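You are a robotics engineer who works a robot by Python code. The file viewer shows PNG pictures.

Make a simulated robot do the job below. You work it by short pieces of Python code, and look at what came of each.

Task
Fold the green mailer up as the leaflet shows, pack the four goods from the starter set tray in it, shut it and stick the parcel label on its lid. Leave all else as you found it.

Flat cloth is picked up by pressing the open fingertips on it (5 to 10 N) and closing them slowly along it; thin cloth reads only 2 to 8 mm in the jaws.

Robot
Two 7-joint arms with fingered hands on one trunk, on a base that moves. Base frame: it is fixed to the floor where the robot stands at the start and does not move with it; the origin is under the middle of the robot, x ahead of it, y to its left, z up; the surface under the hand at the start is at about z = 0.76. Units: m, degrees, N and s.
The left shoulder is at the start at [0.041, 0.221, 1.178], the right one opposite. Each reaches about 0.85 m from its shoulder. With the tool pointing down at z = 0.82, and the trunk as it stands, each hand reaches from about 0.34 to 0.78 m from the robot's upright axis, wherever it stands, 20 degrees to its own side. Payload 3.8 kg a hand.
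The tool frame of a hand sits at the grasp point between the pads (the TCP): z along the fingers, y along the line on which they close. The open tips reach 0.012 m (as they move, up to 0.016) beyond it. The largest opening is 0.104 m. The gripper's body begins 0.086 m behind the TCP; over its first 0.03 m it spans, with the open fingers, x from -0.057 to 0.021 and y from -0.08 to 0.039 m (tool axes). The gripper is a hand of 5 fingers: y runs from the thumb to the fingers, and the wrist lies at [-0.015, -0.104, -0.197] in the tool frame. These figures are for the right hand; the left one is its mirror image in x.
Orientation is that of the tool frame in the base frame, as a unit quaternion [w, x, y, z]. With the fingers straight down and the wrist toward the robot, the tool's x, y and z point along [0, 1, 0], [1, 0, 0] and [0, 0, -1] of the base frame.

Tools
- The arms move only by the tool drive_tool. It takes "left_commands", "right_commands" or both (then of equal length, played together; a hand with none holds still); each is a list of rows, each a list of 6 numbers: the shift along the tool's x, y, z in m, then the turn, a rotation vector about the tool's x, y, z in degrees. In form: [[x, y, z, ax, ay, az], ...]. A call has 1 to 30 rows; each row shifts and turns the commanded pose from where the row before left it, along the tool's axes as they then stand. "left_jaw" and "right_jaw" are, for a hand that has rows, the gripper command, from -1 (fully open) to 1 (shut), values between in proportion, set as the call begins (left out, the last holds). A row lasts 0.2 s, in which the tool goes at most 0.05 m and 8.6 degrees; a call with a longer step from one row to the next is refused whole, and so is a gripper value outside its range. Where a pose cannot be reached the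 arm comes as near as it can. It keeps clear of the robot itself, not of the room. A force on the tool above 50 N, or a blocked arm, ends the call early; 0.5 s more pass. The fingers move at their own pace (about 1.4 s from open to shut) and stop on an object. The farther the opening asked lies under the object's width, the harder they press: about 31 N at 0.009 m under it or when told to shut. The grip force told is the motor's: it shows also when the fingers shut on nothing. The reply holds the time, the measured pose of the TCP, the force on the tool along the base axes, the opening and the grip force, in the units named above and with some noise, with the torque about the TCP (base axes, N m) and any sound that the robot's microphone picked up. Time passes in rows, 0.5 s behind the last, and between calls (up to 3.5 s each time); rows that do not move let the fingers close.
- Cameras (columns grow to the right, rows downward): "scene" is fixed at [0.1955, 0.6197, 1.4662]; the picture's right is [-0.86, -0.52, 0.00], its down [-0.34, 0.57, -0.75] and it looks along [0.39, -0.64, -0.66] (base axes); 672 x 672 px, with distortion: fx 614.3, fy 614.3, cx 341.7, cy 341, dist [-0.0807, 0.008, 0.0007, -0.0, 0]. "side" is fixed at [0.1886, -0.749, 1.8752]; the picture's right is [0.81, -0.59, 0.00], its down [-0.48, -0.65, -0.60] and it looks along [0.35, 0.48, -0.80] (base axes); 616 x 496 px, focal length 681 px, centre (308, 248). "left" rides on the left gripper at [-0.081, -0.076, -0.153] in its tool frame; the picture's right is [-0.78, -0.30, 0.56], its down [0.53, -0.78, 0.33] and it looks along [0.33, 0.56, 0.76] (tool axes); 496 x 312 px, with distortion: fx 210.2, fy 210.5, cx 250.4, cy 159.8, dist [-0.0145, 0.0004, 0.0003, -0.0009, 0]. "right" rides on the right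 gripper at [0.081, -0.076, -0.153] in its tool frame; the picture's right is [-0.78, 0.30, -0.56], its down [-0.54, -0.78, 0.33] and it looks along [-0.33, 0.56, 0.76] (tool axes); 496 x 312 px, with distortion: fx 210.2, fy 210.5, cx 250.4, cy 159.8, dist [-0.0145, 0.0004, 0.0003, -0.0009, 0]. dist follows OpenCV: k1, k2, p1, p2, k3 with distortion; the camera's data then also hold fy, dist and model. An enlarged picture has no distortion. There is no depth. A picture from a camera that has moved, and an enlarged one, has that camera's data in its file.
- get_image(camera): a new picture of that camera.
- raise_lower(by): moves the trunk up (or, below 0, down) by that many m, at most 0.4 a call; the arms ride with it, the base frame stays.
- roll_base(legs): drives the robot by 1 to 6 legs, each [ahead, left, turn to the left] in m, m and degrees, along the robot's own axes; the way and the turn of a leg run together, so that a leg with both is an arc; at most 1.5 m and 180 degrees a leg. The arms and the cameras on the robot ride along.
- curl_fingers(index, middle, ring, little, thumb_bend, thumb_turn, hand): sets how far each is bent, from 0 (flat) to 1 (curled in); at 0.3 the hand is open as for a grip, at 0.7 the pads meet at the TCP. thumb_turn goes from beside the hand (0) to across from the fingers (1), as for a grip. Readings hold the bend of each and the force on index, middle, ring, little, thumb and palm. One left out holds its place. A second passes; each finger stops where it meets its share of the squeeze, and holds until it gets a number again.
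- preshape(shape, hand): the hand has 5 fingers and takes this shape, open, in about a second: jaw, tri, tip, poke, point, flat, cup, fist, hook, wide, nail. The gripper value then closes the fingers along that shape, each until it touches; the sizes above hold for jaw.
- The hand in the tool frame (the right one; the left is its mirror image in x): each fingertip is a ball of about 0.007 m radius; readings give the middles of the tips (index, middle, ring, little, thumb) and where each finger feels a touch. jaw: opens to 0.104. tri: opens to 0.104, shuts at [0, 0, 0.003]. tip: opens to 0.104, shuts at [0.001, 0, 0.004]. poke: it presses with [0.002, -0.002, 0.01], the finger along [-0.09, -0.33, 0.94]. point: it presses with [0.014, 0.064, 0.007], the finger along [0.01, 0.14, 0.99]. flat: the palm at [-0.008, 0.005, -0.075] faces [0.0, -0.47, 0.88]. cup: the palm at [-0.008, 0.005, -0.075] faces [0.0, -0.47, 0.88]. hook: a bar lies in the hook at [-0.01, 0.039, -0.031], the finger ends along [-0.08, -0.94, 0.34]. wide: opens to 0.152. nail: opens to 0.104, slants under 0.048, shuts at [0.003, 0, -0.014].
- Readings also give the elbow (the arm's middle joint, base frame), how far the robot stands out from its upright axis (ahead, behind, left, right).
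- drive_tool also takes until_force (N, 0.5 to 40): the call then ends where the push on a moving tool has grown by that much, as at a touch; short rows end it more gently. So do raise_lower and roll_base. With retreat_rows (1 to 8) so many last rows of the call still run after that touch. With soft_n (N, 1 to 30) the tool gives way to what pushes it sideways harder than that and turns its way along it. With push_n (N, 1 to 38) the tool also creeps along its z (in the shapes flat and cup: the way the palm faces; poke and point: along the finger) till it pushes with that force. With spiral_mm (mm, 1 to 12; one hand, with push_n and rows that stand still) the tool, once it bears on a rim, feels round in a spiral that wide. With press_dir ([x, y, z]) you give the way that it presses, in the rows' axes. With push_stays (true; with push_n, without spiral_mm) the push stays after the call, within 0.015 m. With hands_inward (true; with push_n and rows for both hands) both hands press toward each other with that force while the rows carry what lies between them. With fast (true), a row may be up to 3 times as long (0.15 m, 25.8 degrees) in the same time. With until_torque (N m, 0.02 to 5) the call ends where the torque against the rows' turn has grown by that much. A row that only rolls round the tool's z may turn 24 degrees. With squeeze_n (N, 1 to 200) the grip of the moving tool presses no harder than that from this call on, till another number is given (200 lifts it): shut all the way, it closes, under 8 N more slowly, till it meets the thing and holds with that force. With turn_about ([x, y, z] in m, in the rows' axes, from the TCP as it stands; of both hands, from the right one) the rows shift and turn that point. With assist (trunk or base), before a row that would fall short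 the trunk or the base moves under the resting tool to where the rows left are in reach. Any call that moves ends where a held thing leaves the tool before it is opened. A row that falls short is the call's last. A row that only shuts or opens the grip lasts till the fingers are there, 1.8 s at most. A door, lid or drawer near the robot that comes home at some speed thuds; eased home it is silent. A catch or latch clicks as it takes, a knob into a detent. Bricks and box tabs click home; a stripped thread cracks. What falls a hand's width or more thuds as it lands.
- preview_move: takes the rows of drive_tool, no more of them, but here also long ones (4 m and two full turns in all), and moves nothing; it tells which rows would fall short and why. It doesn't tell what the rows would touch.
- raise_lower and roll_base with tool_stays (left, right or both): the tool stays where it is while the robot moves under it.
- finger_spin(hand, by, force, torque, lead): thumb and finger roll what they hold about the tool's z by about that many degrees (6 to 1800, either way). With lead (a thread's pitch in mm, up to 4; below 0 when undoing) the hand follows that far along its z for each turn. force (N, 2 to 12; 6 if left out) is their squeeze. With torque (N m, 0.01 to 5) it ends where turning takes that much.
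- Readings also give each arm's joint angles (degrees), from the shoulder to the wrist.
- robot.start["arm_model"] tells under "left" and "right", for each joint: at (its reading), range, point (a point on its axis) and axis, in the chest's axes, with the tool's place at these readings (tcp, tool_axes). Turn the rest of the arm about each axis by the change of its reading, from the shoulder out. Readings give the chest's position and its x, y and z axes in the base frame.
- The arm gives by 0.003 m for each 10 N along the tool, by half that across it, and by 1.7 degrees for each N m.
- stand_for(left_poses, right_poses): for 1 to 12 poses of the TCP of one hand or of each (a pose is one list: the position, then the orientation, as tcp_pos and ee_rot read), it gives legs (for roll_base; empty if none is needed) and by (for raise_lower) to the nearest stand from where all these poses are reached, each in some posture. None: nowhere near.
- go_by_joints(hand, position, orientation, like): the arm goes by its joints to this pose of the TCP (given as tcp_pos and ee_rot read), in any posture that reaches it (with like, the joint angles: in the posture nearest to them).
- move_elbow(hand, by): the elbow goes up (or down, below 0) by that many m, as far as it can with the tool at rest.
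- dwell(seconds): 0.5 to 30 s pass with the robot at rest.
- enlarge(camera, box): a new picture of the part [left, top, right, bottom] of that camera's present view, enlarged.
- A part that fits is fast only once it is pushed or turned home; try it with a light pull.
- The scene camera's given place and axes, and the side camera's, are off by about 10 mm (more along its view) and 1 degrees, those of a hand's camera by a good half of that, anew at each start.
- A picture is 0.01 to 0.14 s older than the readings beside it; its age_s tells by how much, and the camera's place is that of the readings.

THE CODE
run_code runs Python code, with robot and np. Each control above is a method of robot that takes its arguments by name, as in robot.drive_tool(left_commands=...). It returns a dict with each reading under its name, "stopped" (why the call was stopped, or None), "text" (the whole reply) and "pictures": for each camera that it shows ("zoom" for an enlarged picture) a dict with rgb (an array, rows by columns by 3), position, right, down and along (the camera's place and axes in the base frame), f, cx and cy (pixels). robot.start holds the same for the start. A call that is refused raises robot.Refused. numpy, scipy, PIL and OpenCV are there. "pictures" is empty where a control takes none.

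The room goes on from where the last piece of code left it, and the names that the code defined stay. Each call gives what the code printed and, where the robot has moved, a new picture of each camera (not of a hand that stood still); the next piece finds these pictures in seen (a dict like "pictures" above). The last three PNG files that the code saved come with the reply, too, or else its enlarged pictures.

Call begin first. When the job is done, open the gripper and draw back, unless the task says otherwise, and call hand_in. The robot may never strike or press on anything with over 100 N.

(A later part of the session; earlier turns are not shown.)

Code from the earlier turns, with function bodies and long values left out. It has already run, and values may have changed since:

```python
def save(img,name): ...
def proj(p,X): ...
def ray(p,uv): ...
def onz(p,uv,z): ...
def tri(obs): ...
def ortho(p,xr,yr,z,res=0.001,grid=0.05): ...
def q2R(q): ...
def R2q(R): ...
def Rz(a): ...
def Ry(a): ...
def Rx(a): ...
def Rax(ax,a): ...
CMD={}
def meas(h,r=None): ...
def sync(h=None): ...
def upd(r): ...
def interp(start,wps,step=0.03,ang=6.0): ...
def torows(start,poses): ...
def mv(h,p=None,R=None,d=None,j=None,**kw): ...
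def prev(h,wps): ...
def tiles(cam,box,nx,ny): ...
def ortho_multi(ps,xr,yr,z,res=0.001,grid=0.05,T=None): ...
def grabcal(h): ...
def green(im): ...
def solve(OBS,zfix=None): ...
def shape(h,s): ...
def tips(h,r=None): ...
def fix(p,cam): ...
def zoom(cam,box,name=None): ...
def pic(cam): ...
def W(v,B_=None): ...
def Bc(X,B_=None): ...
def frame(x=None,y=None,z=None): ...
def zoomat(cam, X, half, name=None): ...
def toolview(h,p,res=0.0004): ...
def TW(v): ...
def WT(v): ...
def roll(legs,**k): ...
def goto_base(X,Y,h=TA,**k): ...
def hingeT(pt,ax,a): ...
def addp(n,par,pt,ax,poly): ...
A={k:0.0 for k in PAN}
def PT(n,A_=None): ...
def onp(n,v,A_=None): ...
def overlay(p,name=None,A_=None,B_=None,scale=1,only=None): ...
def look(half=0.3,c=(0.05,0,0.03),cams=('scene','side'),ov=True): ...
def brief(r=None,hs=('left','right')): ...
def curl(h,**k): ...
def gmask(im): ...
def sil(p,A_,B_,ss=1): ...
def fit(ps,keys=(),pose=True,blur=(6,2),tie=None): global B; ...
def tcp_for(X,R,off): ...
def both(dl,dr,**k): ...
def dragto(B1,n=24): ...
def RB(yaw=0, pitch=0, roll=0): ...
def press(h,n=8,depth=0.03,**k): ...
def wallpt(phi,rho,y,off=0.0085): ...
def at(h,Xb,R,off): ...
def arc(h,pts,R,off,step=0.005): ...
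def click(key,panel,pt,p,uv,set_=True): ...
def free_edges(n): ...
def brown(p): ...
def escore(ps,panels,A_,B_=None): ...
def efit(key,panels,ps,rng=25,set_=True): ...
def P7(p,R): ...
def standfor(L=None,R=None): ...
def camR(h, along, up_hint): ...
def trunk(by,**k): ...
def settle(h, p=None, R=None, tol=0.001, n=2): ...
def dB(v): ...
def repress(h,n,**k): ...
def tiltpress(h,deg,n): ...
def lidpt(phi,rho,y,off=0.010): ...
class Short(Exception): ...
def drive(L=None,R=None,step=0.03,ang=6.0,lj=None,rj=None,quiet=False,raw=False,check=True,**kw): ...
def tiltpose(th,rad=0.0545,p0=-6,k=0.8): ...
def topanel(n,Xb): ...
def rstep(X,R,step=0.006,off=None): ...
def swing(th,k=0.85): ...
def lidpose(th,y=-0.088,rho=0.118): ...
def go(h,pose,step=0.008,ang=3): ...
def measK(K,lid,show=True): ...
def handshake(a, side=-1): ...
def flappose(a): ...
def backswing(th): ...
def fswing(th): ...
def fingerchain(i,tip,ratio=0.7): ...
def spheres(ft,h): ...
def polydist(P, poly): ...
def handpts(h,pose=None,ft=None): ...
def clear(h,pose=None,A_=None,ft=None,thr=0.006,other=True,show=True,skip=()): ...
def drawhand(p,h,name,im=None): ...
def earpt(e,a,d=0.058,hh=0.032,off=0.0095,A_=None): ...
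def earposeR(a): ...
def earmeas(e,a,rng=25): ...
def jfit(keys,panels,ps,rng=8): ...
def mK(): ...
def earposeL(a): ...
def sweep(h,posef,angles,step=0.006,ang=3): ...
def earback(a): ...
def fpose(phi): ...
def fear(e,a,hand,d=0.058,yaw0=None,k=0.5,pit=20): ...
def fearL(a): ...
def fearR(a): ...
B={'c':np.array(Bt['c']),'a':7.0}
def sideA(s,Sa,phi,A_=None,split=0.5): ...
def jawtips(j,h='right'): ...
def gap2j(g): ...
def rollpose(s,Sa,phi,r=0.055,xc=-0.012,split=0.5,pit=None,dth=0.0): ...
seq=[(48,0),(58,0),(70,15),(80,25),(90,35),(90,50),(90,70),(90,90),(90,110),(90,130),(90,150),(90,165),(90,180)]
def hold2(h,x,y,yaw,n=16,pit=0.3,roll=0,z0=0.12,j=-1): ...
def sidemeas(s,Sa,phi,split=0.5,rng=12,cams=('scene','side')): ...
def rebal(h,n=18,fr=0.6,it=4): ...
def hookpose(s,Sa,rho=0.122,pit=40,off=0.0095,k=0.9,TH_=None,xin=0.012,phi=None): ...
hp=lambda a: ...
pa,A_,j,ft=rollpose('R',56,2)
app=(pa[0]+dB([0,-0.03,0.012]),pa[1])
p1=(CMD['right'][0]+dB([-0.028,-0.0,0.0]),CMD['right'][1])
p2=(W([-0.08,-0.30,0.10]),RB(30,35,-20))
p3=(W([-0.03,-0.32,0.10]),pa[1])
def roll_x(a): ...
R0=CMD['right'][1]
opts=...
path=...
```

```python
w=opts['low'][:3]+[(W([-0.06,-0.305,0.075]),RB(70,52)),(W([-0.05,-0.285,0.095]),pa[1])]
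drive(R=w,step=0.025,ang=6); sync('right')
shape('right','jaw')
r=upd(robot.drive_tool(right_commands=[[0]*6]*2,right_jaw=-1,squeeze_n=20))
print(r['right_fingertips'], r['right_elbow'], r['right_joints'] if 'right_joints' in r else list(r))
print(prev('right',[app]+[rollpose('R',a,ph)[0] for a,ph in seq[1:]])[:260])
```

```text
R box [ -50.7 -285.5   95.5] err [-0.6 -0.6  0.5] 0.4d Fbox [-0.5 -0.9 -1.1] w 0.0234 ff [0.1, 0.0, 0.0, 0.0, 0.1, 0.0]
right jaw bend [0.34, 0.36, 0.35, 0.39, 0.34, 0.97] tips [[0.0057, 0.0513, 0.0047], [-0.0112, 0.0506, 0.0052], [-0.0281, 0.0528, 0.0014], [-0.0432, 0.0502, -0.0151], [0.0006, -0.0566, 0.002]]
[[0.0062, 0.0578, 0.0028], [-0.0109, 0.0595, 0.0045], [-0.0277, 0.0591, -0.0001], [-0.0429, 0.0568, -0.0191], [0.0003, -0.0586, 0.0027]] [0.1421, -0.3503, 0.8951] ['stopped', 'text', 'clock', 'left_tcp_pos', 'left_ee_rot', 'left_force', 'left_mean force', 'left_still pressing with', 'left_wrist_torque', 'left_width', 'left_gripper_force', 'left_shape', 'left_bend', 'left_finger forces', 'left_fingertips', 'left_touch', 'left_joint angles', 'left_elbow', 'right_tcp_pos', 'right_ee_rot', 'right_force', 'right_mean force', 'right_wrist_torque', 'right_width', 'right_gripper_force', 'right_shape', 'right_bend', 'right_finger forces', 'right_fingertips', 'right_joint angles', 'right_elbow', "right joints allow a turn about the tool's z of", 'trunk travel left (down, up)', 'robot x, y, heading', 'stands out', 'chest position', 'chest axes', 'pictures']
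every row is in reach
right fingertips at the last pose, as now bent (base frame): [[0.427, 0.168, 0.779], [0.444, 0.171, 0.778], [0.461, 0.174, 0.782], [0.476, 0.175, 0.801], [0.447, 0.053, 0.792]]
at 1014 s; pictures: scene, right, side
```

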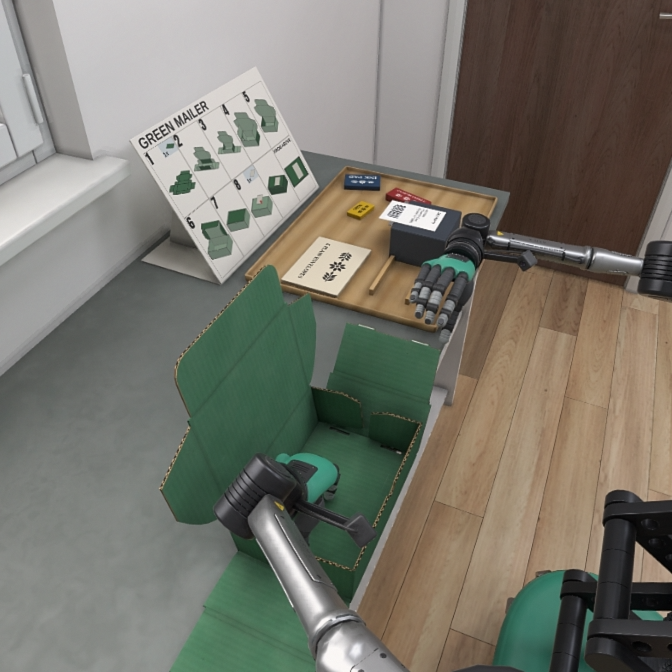

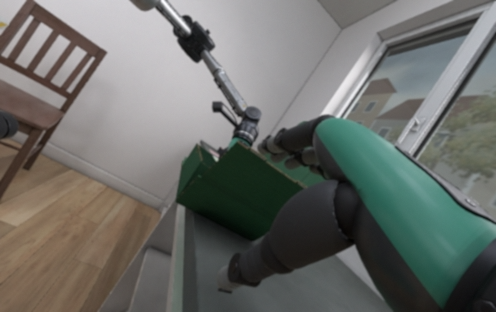

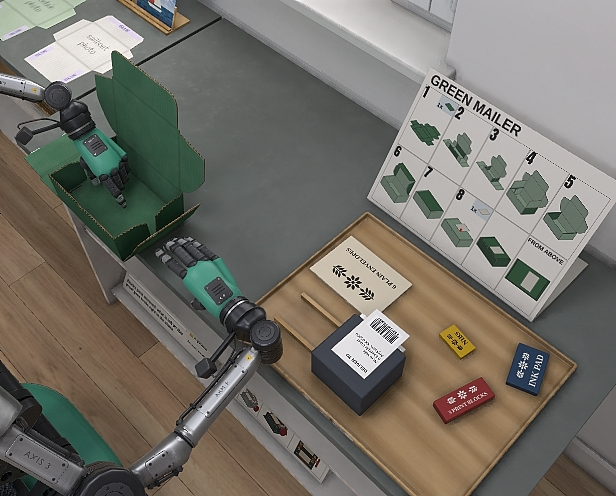

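```python
app=(pa[0]+dB([0,-0.018,0.004]),pa[1])
for q in interp(CMD['right'],[app],0.015,10): clear('right',q,thr=0.006)
drive(R=[app],step=0.012)
def rollrun(s,sq,**kw):
    h='left' if s=='L' else 'right'; o='left' if h=='right' else 'right'
    for a,ph in sq:
        p,A_,j,ft=rollpose(s,a,ph,**kw)
        r=drive(**{h[0].upper():[p],h[0]+'j':j},step=0.005,ang=2.5,quiet=True)
        snd=[l for l in r['text'].split('\n') if 'sound' in l.lower() or 'click' in l.lower()]
        print(a,ph,'j%.2f'%j,'w',r[h+'_width'],r[h+'_finger forces'],np.round(np.array(r[h+'_force'])@Rz(B['a']),1),'hold',r[o+'_finger forces'][0:5:4],r['stopped'] or '',snd or '')
        if r['stopped']: break
rollrun('R',[(58,2),(70,2),(80,3),(90,4),(90,15),(90,28),(90,40)])
Ls=sidemeas('R',90,40,rng=10)
```

```text
clr: 
   clr: 
   clr: 
   clr: 
R box [ -12.4 -255.7   69.3] err [-0.5  0.8 -1.5] 0.3d Fbox [-0.3 -0.1  0.1] w 0.1036 ff [0.0, 0.1, 0.0, 0.0, 0.0, 0.1]
58 2 j-1.00 w 0.1036 [0.0, 0.0, 0.0, 0.0, 0.0, 0.0] [ 0.4 -0.7 -0.6] hold [10.3, 8.2]  
70 2 j-1.00 w 0.1036 [0.1, 0.3, 0.0, 0.0, 0.0, 0.0] [-1.   0.2  0. ] hold [9.7, 8.9]  
80 3 j-1.00 w 0.1034 [0.0, 0.4, 0.0, 0.0, 0.1, 0.0] [ 0.3 -0.9 -0.2] hold [9.8, 8.9]  
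90 4 j-1.00 w 0.1037 [0.0, 0.7, 0.1, 0.0, 0.0, 0.1] [-0.4 -0.7 -0.8] hold [10.5, 7.8]  
90 15 j-1.00 w 0.1037 [0.0, 1.1, 0.1, 0.1, 0.0, 0.0] [-1.1 -1.2  0.3] hold [9.7, 8.8]  
90 28 j-1.00 w 0.1028 [0.0, 1.5, 0.0, 0.0, 0.0, 0.1] [-0.5 -1.9  0.3] hold [10.5, 7.7]  
90 40 j-1.00 w 0.1038 [0.1, 1.6, 0.0, 0.0, 0.1, 0.1] [-0.1 -1.7  0.5] hold [10.7, 7.8]  
SR = 99.5 per view [90.  99.5] [0.09 0.04]
{'PR': -22.7, 'IR': 47.1} 0.46
at 1025 s; pictures: scene, right, side, a.png, b.png
```

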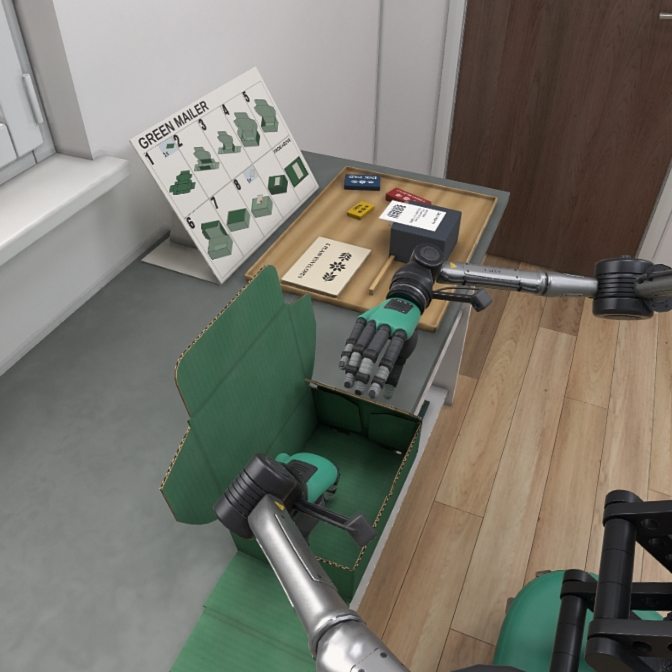

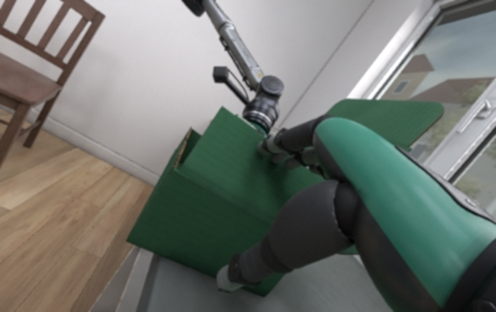

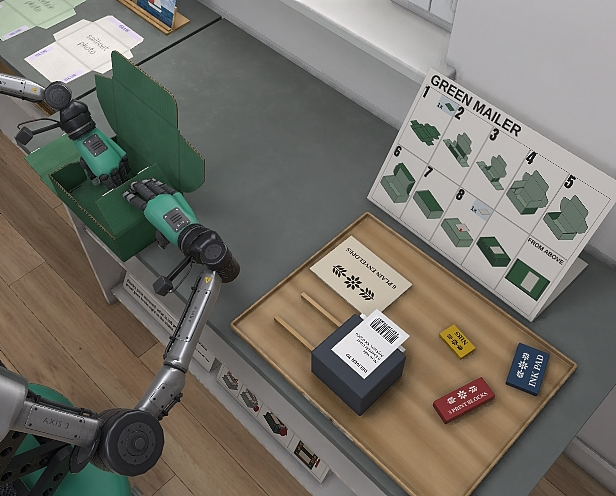

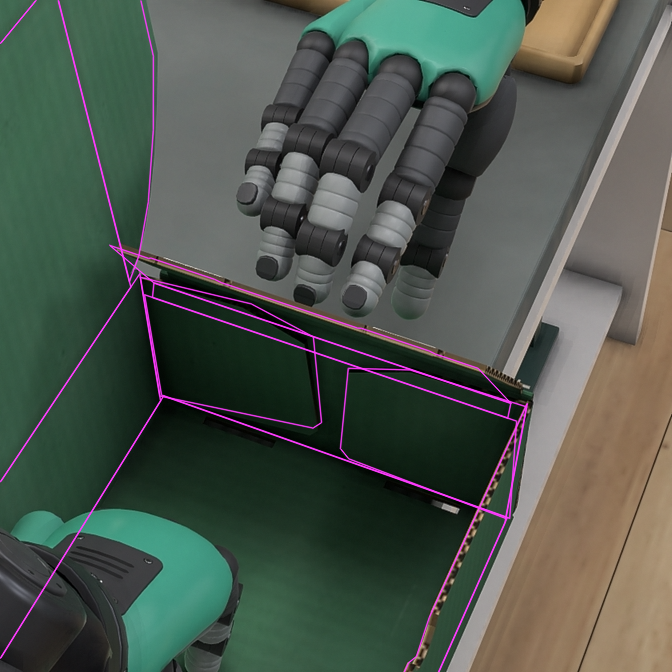

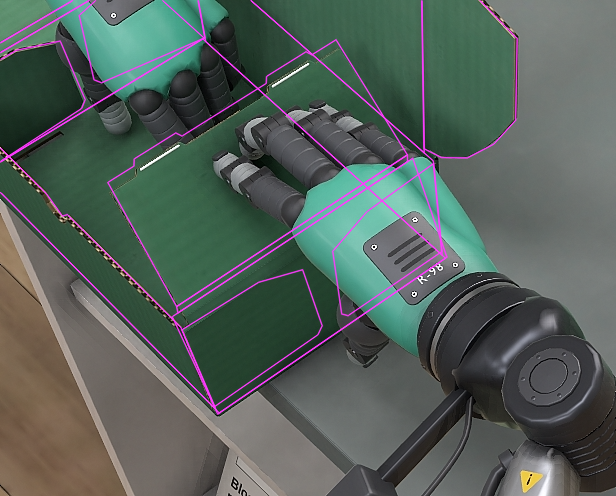

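```python
rollrun('R',[(90,48),(90,56),(90,64),(90,72),(90,81),(90,90),(90,100)])
A.update(sideA('R',90,100))
Ls=[zoomat(c,W([0,-0.1,0.06]),0.12) for c in ('scene','side')]
overlay(Ls[0],'a.png'); overlay(Ls[1],'b.png')
pr=zoomat('right',W([-0.075,-0.11,0.075]),0.04); save(pr['rgb'],'c.png')
print(Bc(tips('right'))*1000)
```

```text
90 48 j-0.85 w 0.0958 [0.0, 2.1, 0.0, 0.0, 0.0, 0.0] [ 0.7 -1.3  2.5] hold [11.1, 7.5]  
90 56 j-0.70 w 0.0907 [0.9, 1.0, 0.1, 0.1, 0.1, 0.0] [ 0.1 -1.6  1.1] hold [10.3, 7.7]  
90 64 j-0.55 w 0.0787 [0.0, 1.8, 0.0, 0.0, 0.1, 0.0] [ 0.2 -2.1  1.7] hold [9.9, 8.2]  
90 72 j-0.24 w 0.068 [0.2, 2.0, 0.0, 0.1, 0.0, 0.0] [ 0.1 -0.4  2.6] hold [9.9, 8.4]  
90 81 j-0.26 w 0.067 [0.1, 2.1, 0.1, 0.0, 0.0, 0.0] [ 0.4 -1.5  2. ] hold [10.3, 7.5]  
90 90 j-0.25 w 0.0666 [0.1, 1.9, 0.1, 0.0, 0.1, 0.1] [-0.  -0.4  2.7] hold [9.4, 8.5]  
90 100 j-0.21 w 0.0635 [0.1, 1.6, 0.1, 0.2, 0.0, 0.1] [ 0.  -0.7  1.2] hold [10.5, 8.0]  
[[ -17.0993  -59.0814   84.5573]
 [  -0.1032  -59.9946   83.7835]
 [  15.9014  -61.0719   87.8013]
 [  31.306   -66.3955   98.2175]
 [ -10.5672 -132.0196   50.4399]]
at 1031 s; pictures: scene, right, side, a.png, b.png, c.png
```

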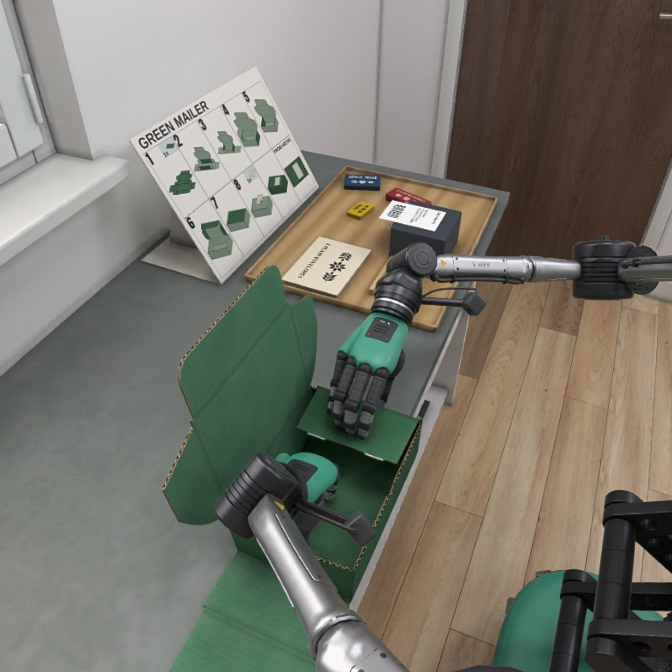

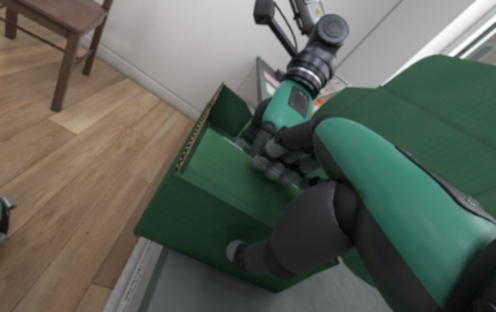

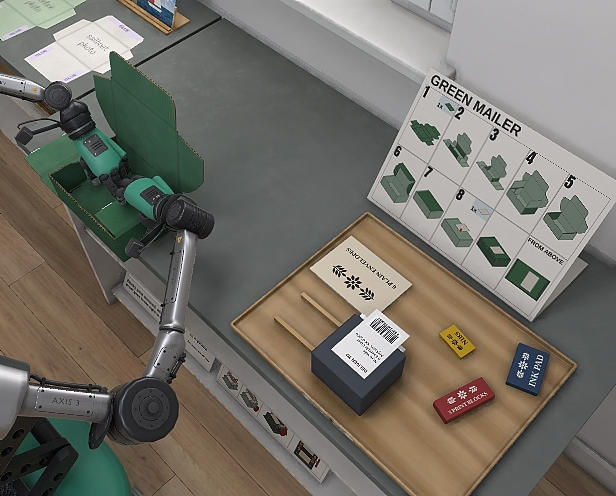

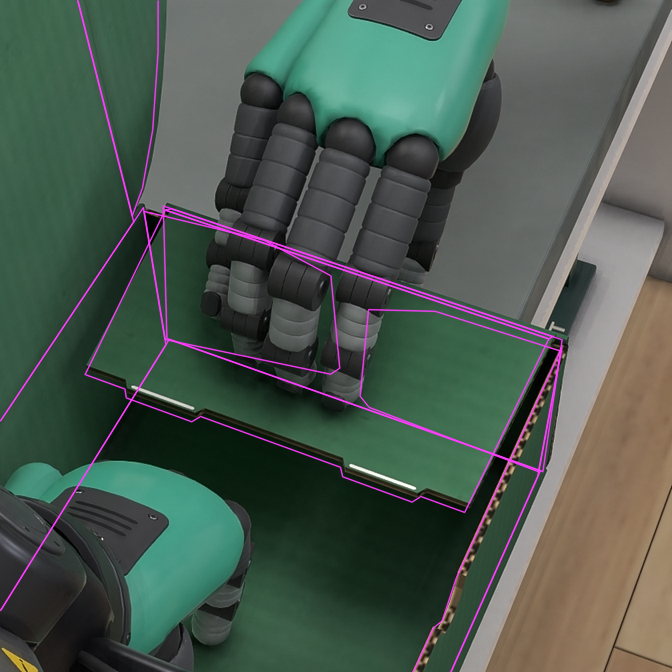

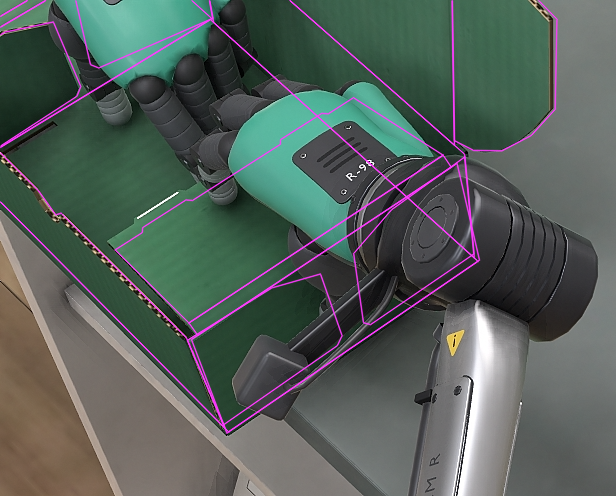

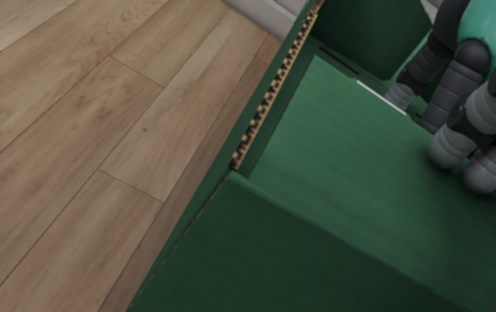

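```python
rollrun('R',[(90,110),(90,120),(90,130),(90,140),(90,150),(90,158)],dth=-0.003)
A.update(sideA('R',90,158))
Ls=[zoomat(c,W([0,-0.1,0.04]),0.11) for c in ('scene','side')]
overlay(Ls[0],'a.png'); save(Ls[1]['rgb'],'b.png')
pr=zoomat('left',W([-0.03,-0.11,0.03]),0.08); save(pr['rgb'],'c.png')
print(Bc(tips('right'))*1000)
```

```text
90 110 j-0.08 w 0.0569 [0.2, 1.7, 0.0, 0.1, 0.4, 0.0] [-1.6  0.1  2.3] hold [10.1, 7.7]  
90 120 j0.01 w 0.0493 [1.4, 1.2, 0.1, 0.0, 4.0, 0.0] [ 0.1 -1.3  3.8] hold [8.9, 9.2]  
90 130 j0.11 w 0.0445 [1.9, 0.5, 0.5, 0.0, 4.2, 0.0] [ 1.2 -2.4  3.8] hold [9.4, 8.2]  
90 140 j0.23 w 0.0414 [2.2, 0.3, 0.3, 0.1, 5.3, 0.0] [ 1.2 -2.3  4.6] hold [12.4, 5.4]  
90 150 j0.36 w 0.032 [2.0, 0.2, 0.0, 0.0, 8.8, 0.0] [-0.6 -7.   5.8] hold [8.5, 9.1]  
90 158 j0.48 w 0.0265 [2.4, 0.0, 0.0, 0.0, 13.1, 0.0] [ -1.1 -10.    7.5] hold [9.9, 7.6]  
[[ -16.1109  -93.8725   36.2338]
 [   0.7054  -91.8061   36.7544]
 [  16.4041  -91.4212   39.5801]
 [  30.4068  -88.6881   50.7933]
 [ -10.763  -124.8106   37.7706]]
at 1038 s; pictures: scene, right, side, a.png, b.png, c.png
```

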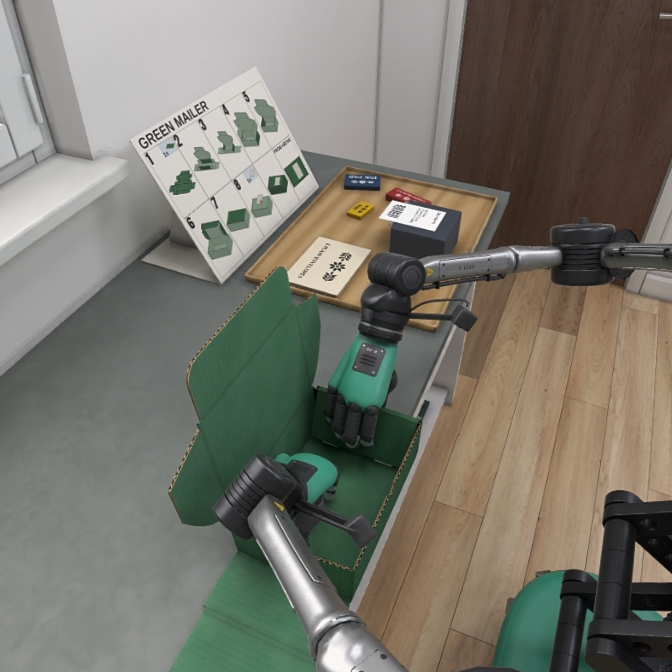

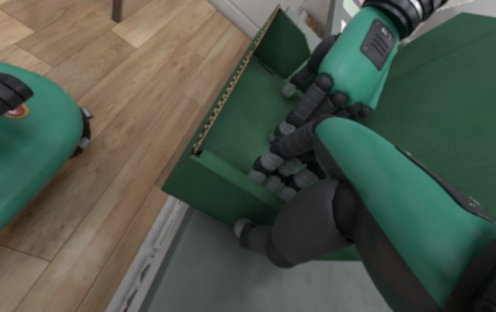

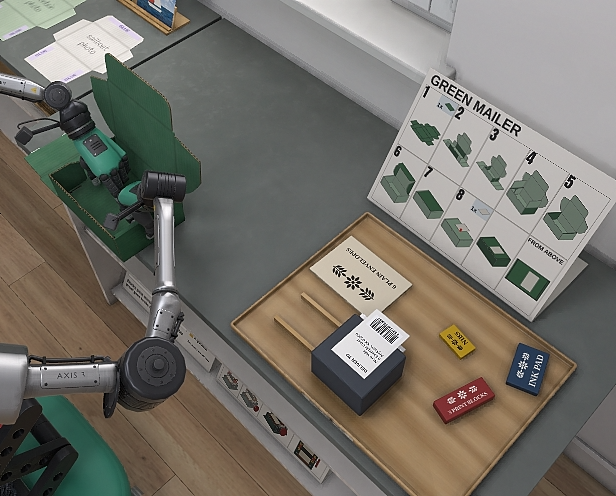

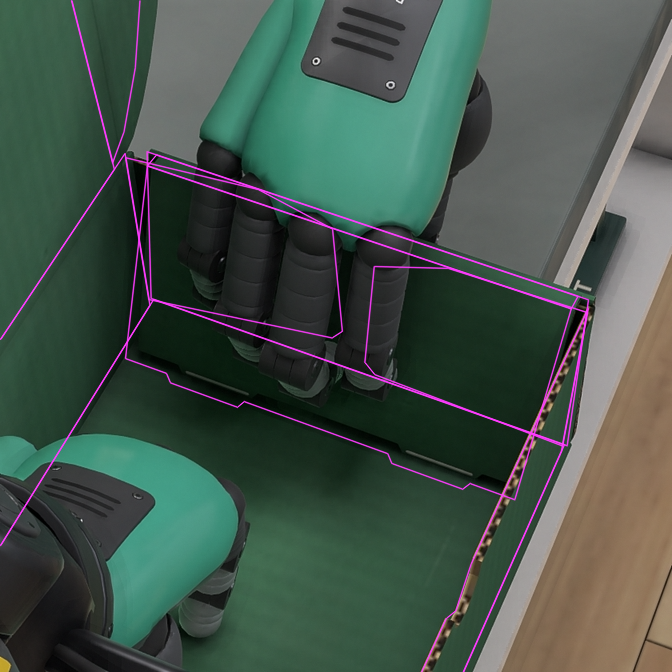

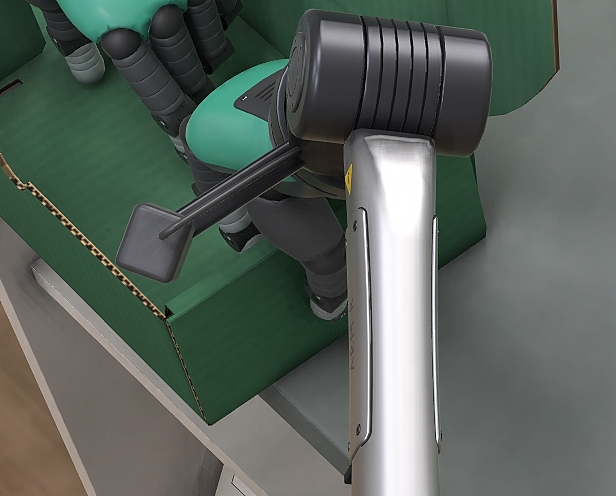

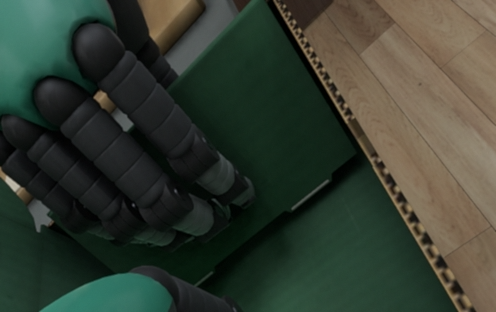

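```python
def snd(r): return [l[:160] for l in r['text'].split('\n') if any(w in l.lower() for w in ('sound','click','thud','crack','microphone'))]
def pinchstep(h,j,dy,dz=0.0,n=3):
    o='left' if h=='right' else 'right'
    p,R=CMD[h]; q=p+dB([0,dy,dz])
    r=drive(**{h[0].upper():[(p+(q-p)*(i+1)/n,R) for i in range(n)]+[(q,R)]*2,h[0]+'j':j},raw=True,quiet=True)
    t=Bc(tips(h))*1000
    print('j',j,'w',r[h+'_width'],r[h+'_finger forces'],np.round(np.array(r[h+'_force'])@Rz(B['a']),1),'idx',np.round(t[0,1:],1),'th',np.round(t[4,1:],1),'hold',r[o+'_finger forces'][0:5:4],r['stopped'] or '',snd(r) or '')
    return r
pinchstep('right',0.48,-0.003,0.001)
pinchstep('right',0.58,-0.003,-0.001)
pinchstep('right',0.68,-0.0026,-0.001)
Ls=[zoomat(c,W([0,-0.1,0.03]),0.1) for c in ('scene',)]
save(Ls[0]['rgb'],'a.png')
pr=zoomat('left',W([-0.03,-0.11,0.02]),0.07); save(pr['rgb'],'c.png')
```

```text
j 0.48 w 0.0259 [0.9, 0.1, 0.0, 0.0, 0.7, 0.0] [-0.3  0.4  0.3] idx [-86.9  34.2] th [-127.5   35.6] hold [9.3, 8.6]  
j 0.58 w 0.0221 [0.9, 0.4, 0.0, 0.0, 0.8, 0.1] [-0.5  0.7  0.6] idx [-91.9  34.1] th [-126.3   36.7] hold [10.5, 7.5]  
j 0.68 w 0.0182 [2.1, 0.4, 0.0, 0.0, 2.8, 0.0] [ 0.7 -0.9  2.2] idx [-98.9  32.1] th [-127.8   32.9] hold [9.7, 8.9]
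at 1042 s; pictures: scene, right, side, a.png, c.png
```

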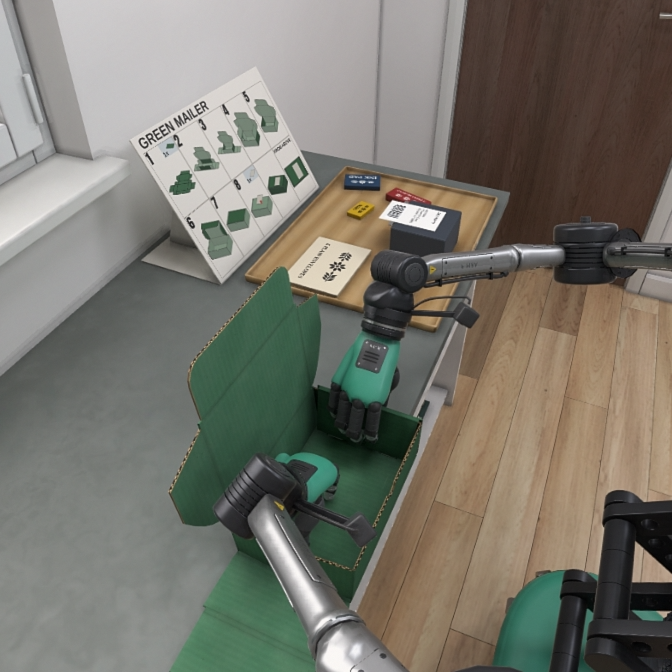

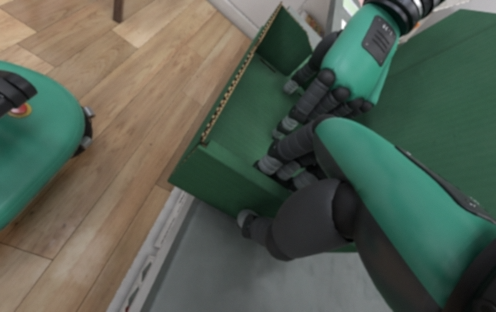

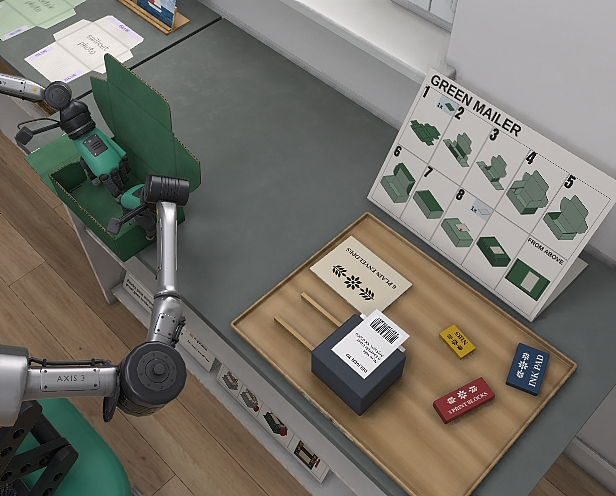

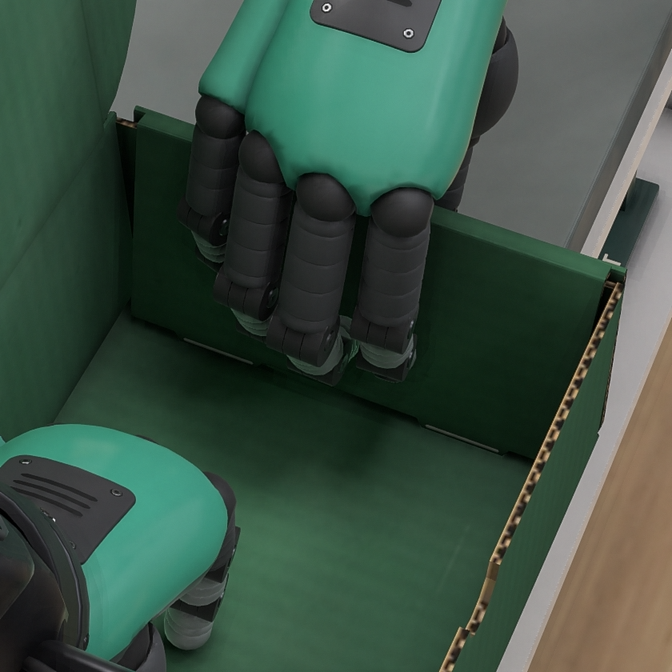

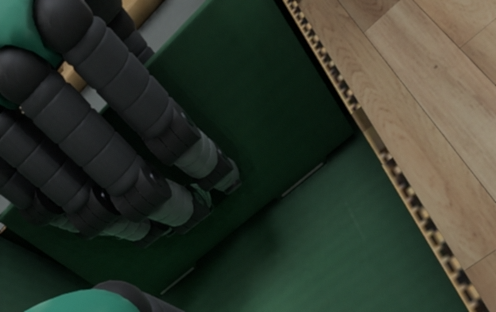

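```python
r=pinchstep('right',0.77,-0.002,0.0)
r=pinchstep('right',0.86,-0.0015,0.0)
print([l for l in r['text'].split('\n') if not l.startswith(('left','right'))])
Ls=[zoomat(c,W([0,-0.1,0.03]),0.1) for c in ('scene',)]
save(Ls[0]['rgb'],'a.png')
pr=zoomat('left',W([-0.03,-0.11,0.02]),0.07); save(pr['rgb'],'c.png')
```

```text
j 0.77 w 0.0134 [3.6, 1.5, 0.0, 0.6, 3.7, 0.0] [-0.8  1.3  2. ] idx [-101.2   33.3] th [-126.8   35.2] hold [10.5, 7.9]  
j 0.86 w 0.0097 [4.6, 1.7, 0.1, 0.6, 6.7, 0.0] [-0.5  1.  -0.3] idx [-105.3   33.7] th [-125.1   34.9] hold [9.9, 7.9]  
['clock: 1045.4', 'trunk travel left (down, up): [-0.162, 0.294]', 'robot x, y, heading: [-0.0667, 0.0641, 8.4]', 'stands out: [0.592, 0.384, 0.493, 0.441]', 'chest position: [-0.0365, 0.0679, 1.0856]', 'chest axes: [[0.9647, 0.1401, -0.2229], [-0.1437, 0.9896, 0.0002], [0.2206, 0.0318, 0.9748]]']
at 1045 s; pictures: scene, right, left, side, a.png, c.png
```

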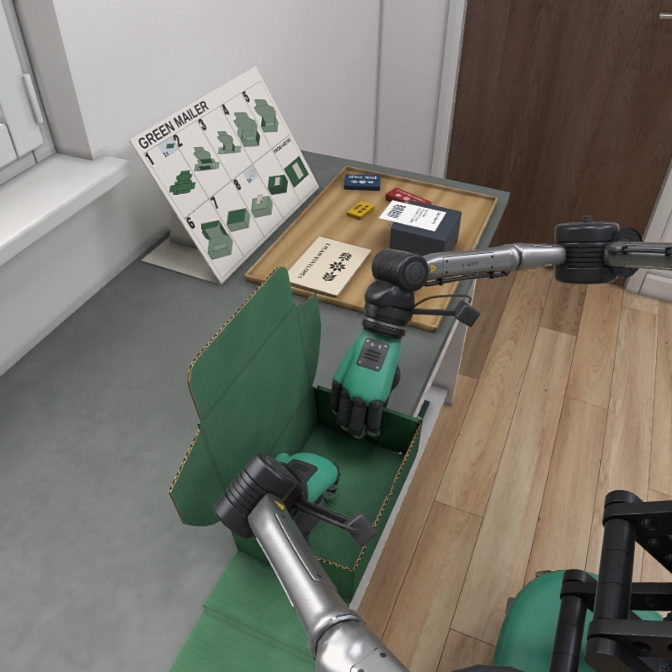

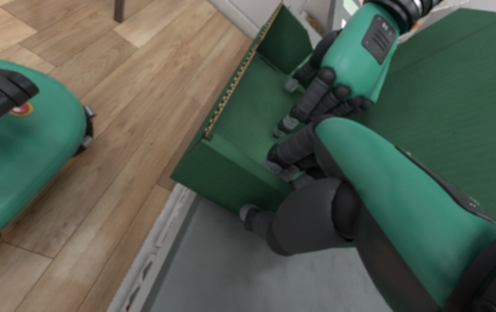

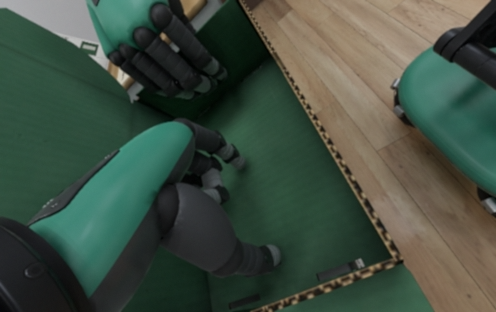

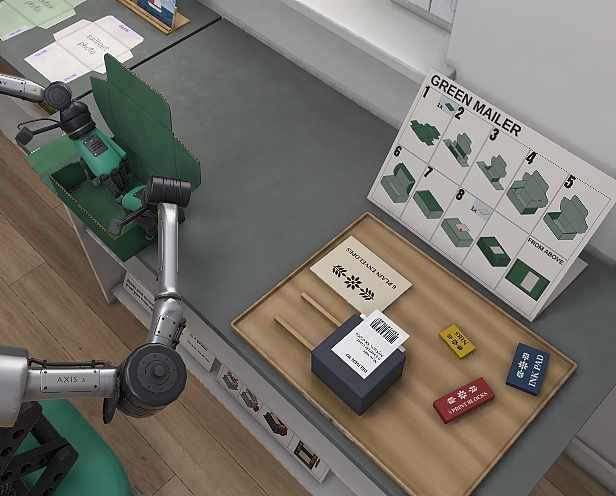

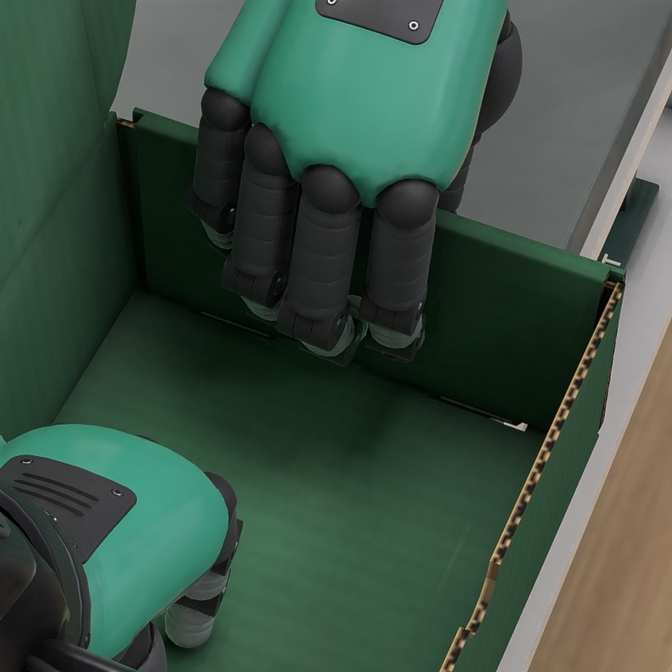

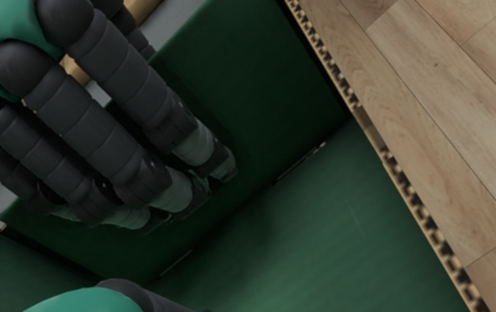

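```python
r=pinchstep('right',1.0,-0.0005,0.0)
print(r['text'])
r=pinchstep('right',0.7,0.0,0.0)
r=pinchstep('right',0.4,0.0,0.0)
Ls=[zoomat(c,W([0,-0.1,0.03]),0.1) for c in ('scene',)]
save(Ls[0]['rgb'],'a.png')
pr=zoomat('left',W([-0.03,-0.11,0.02]),0.07); save(pr['rgb'],'c.png')
```

```text
j 1.0 w 0.0084 [9.0, 4.4, 1.7, 2.5, 14.9, 0.1] [-1.9  3.4  0.6] idx [-106.2   33.5] th [-125.   35.] hold [10.4, 7.5]  
clock: 1046.7
left_tcp_pos: [0.435, 0.2702, 0.7736]
left_ee_rot: [0.001, 0.997, 0.081, 0.007]
left_force: [-1.1, 1.1, 18.3]
left_mean force: [-0.82, 0.24, 17.66]
left_still pressing with: 18
left_wrist_torque: [-0.12, 0.06, -0.04]
left_width: 0.0749
left_gripper_force: 0.1
left_shape: tip
left_bend: [0.41, 0.93, 0.95, 0.96, 0.42, 0.99]
left_finger forces: [10.4, 0.1, 0.0, 0.0, 7.5, 0.0]
left_fingertips: [[-0.0004, 0.0442, 0.0039], [0.009, -0.0042, -0.0472], [0.0253, -0.0073, -0.0562], [0.0374, -0.0082, -0.0622], [-0.0005, -0.0467, 0.0029]]
left_touch: [[-0.003, 0.049, 0.0112], -, -, -, [-0.0056, -0.0511, 0.0105]]
left_joint angles: [110.2, 46.8, -117.4, 90.4, -47.7, 47.0, 111.4]
left_elbow: [0.1594, 0.5202, 1.0895]
right_tcp_pos: [0.4391, 0.1096, 0.7971]
right_ee_rot: [0.0, -0.061, 0.998, 0.001]
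right_force: [-2.3, 3.1, 0.6]
right_mean force: [-0.83, 2.01, 0.07]
right_wrist_torque: [-0.02, -0.02, 0.19]
right_width: 0.0084
right_gripper_force: 19.7
right_shape: jaw
right_bend: [0.7, 0.69, 0.68, 0.69, 0.67, 1.0]
right_finger forces: [9.0, 4.4, 1.7, 2.5, 14.9, 0.1]
right_fingertips: [[0.0051, 0.0094, 0.0036], [-0.0114, 0.0097, 0.0031], [-0.0272, 0.0101, 0.0002], [-0.0431, 0.0092, -0.0122], [0.0004, -0.0094, 0.0021]]
right_touch: [[0.0054, 0.0046, 0.003], [-0.0107, 0.0044, 0.0026], [-0.0269, 0.0044, 0.0001], [-0.0429, 0.005, -0.0115], [-0.0003, -0.0041, 0.002]]
right_joint angles: [68.1, 33.7, -58.3, 93.9, -94.3, 72.4, 139.1]
right_elbow: [0.2705, -0.2497, 0.9403]
right joints allow a turn about the tool's z of: [50.0, -320.0]
trunk travel left (down, up): [-0.162, 0.294]
robot x, y, heading: [-0.0667, 0.0641, 8.4]
stands out: [0.591, 0.384, 0.493, 0.441]
chest position: [-0.0366, 0.0682, 1.0856]
chest axes: [[0.9647, 0.1401, -0.2228], [-0.1438, 0.9896, -0.0001], [0.2205, 0.0321, 0.9749]]
j 0.7 w 0.0177 [0.1, 0.3, 0.0, 0.0, 0.0, 0.0] [-0.1 -0.1  0.5] idx [-102.5   33.4] th [-127.5   34.2] hold [9.3, 9.1]  
j 0.4 w 0.0305 [0.0, 0.0, 0.0, 0.0, 0.0, 0.1] [-0.7  0.1 -0.1] idx [-93.4  32.1] th [-138.    33.4] hold [11.8, 6.6]
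at 1051 s; pictures: scene, right, left, side, a.png, c.png
```

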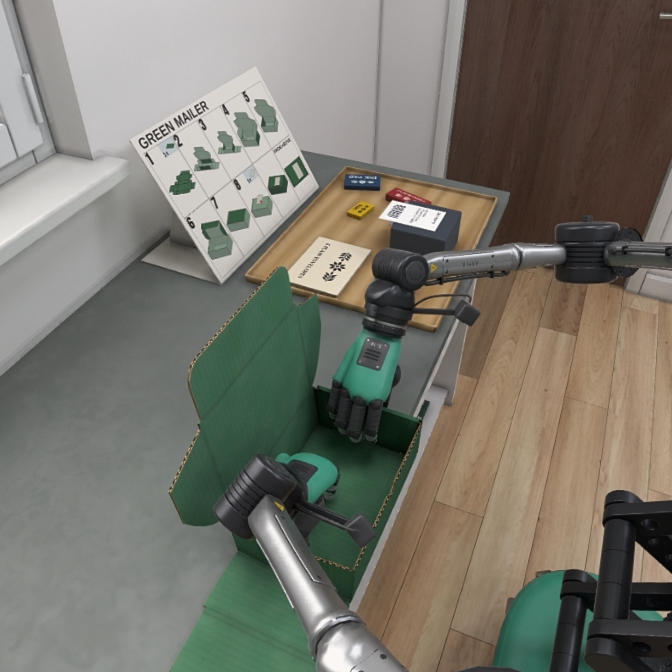

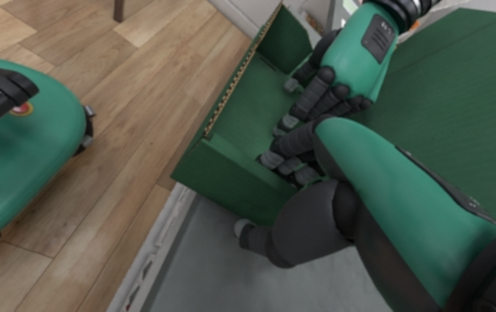

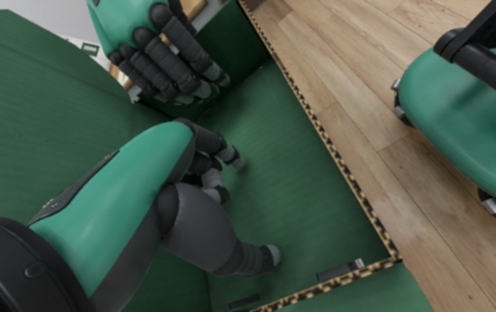

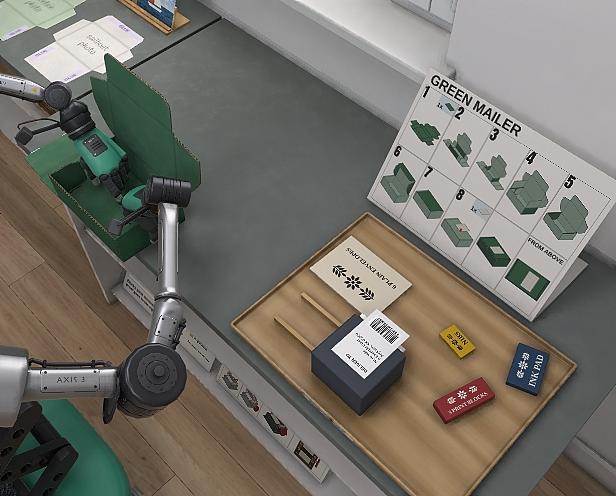

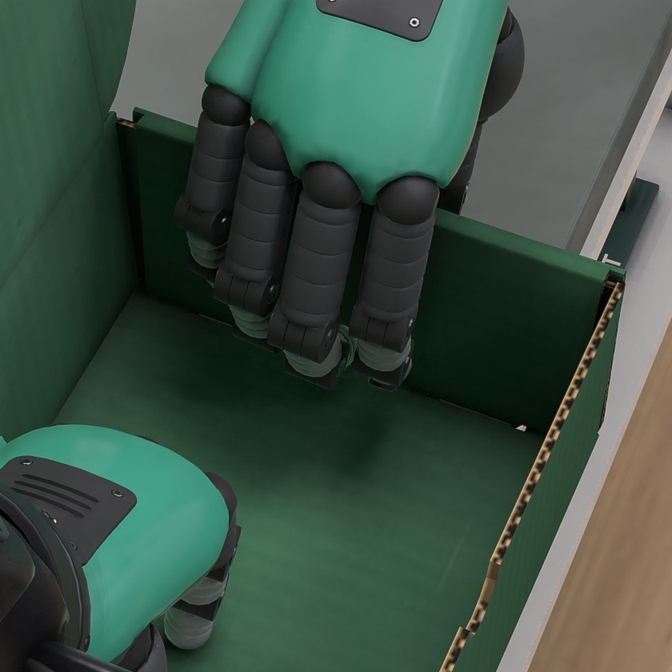

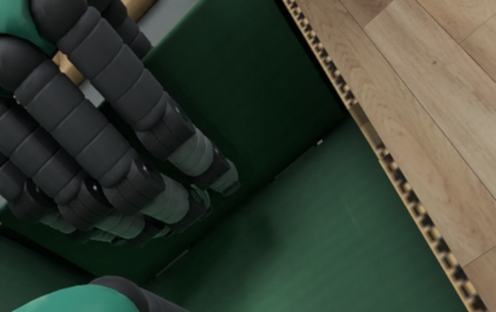

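```python
mv('right',d=[0,0,0.085],step=0.015)
A.update(sideA('R',90,180))
a=zoomat('scene',W([0.04,-0.11,0.004]),0.045); b=zoomat('scene',W([-0.04,-0.11,0.004]),0.045)
save(np.hstack([a['rgb'],b['rgb']]),'a.png')
c=zoomat('side',W([-0.02,-0.115,0.045]),0.1); overlay(c,'b.png')
d=zoomat('scene',W([0,-0.11,0.04]),0.1); overlay(d,'c.png')
```

```text
R box [ -12.9 -116.   121.7] err [-0.8 -0.5  0.6] 0.4d Fbox [-0.2  0.  -0.6] w 0.0305 ff [0.0, 0.1, 0.1, 0.0, 0.0, 0.1]
at 1052 s; pictures: scene, right, side, a.png, b.png, c.png
```

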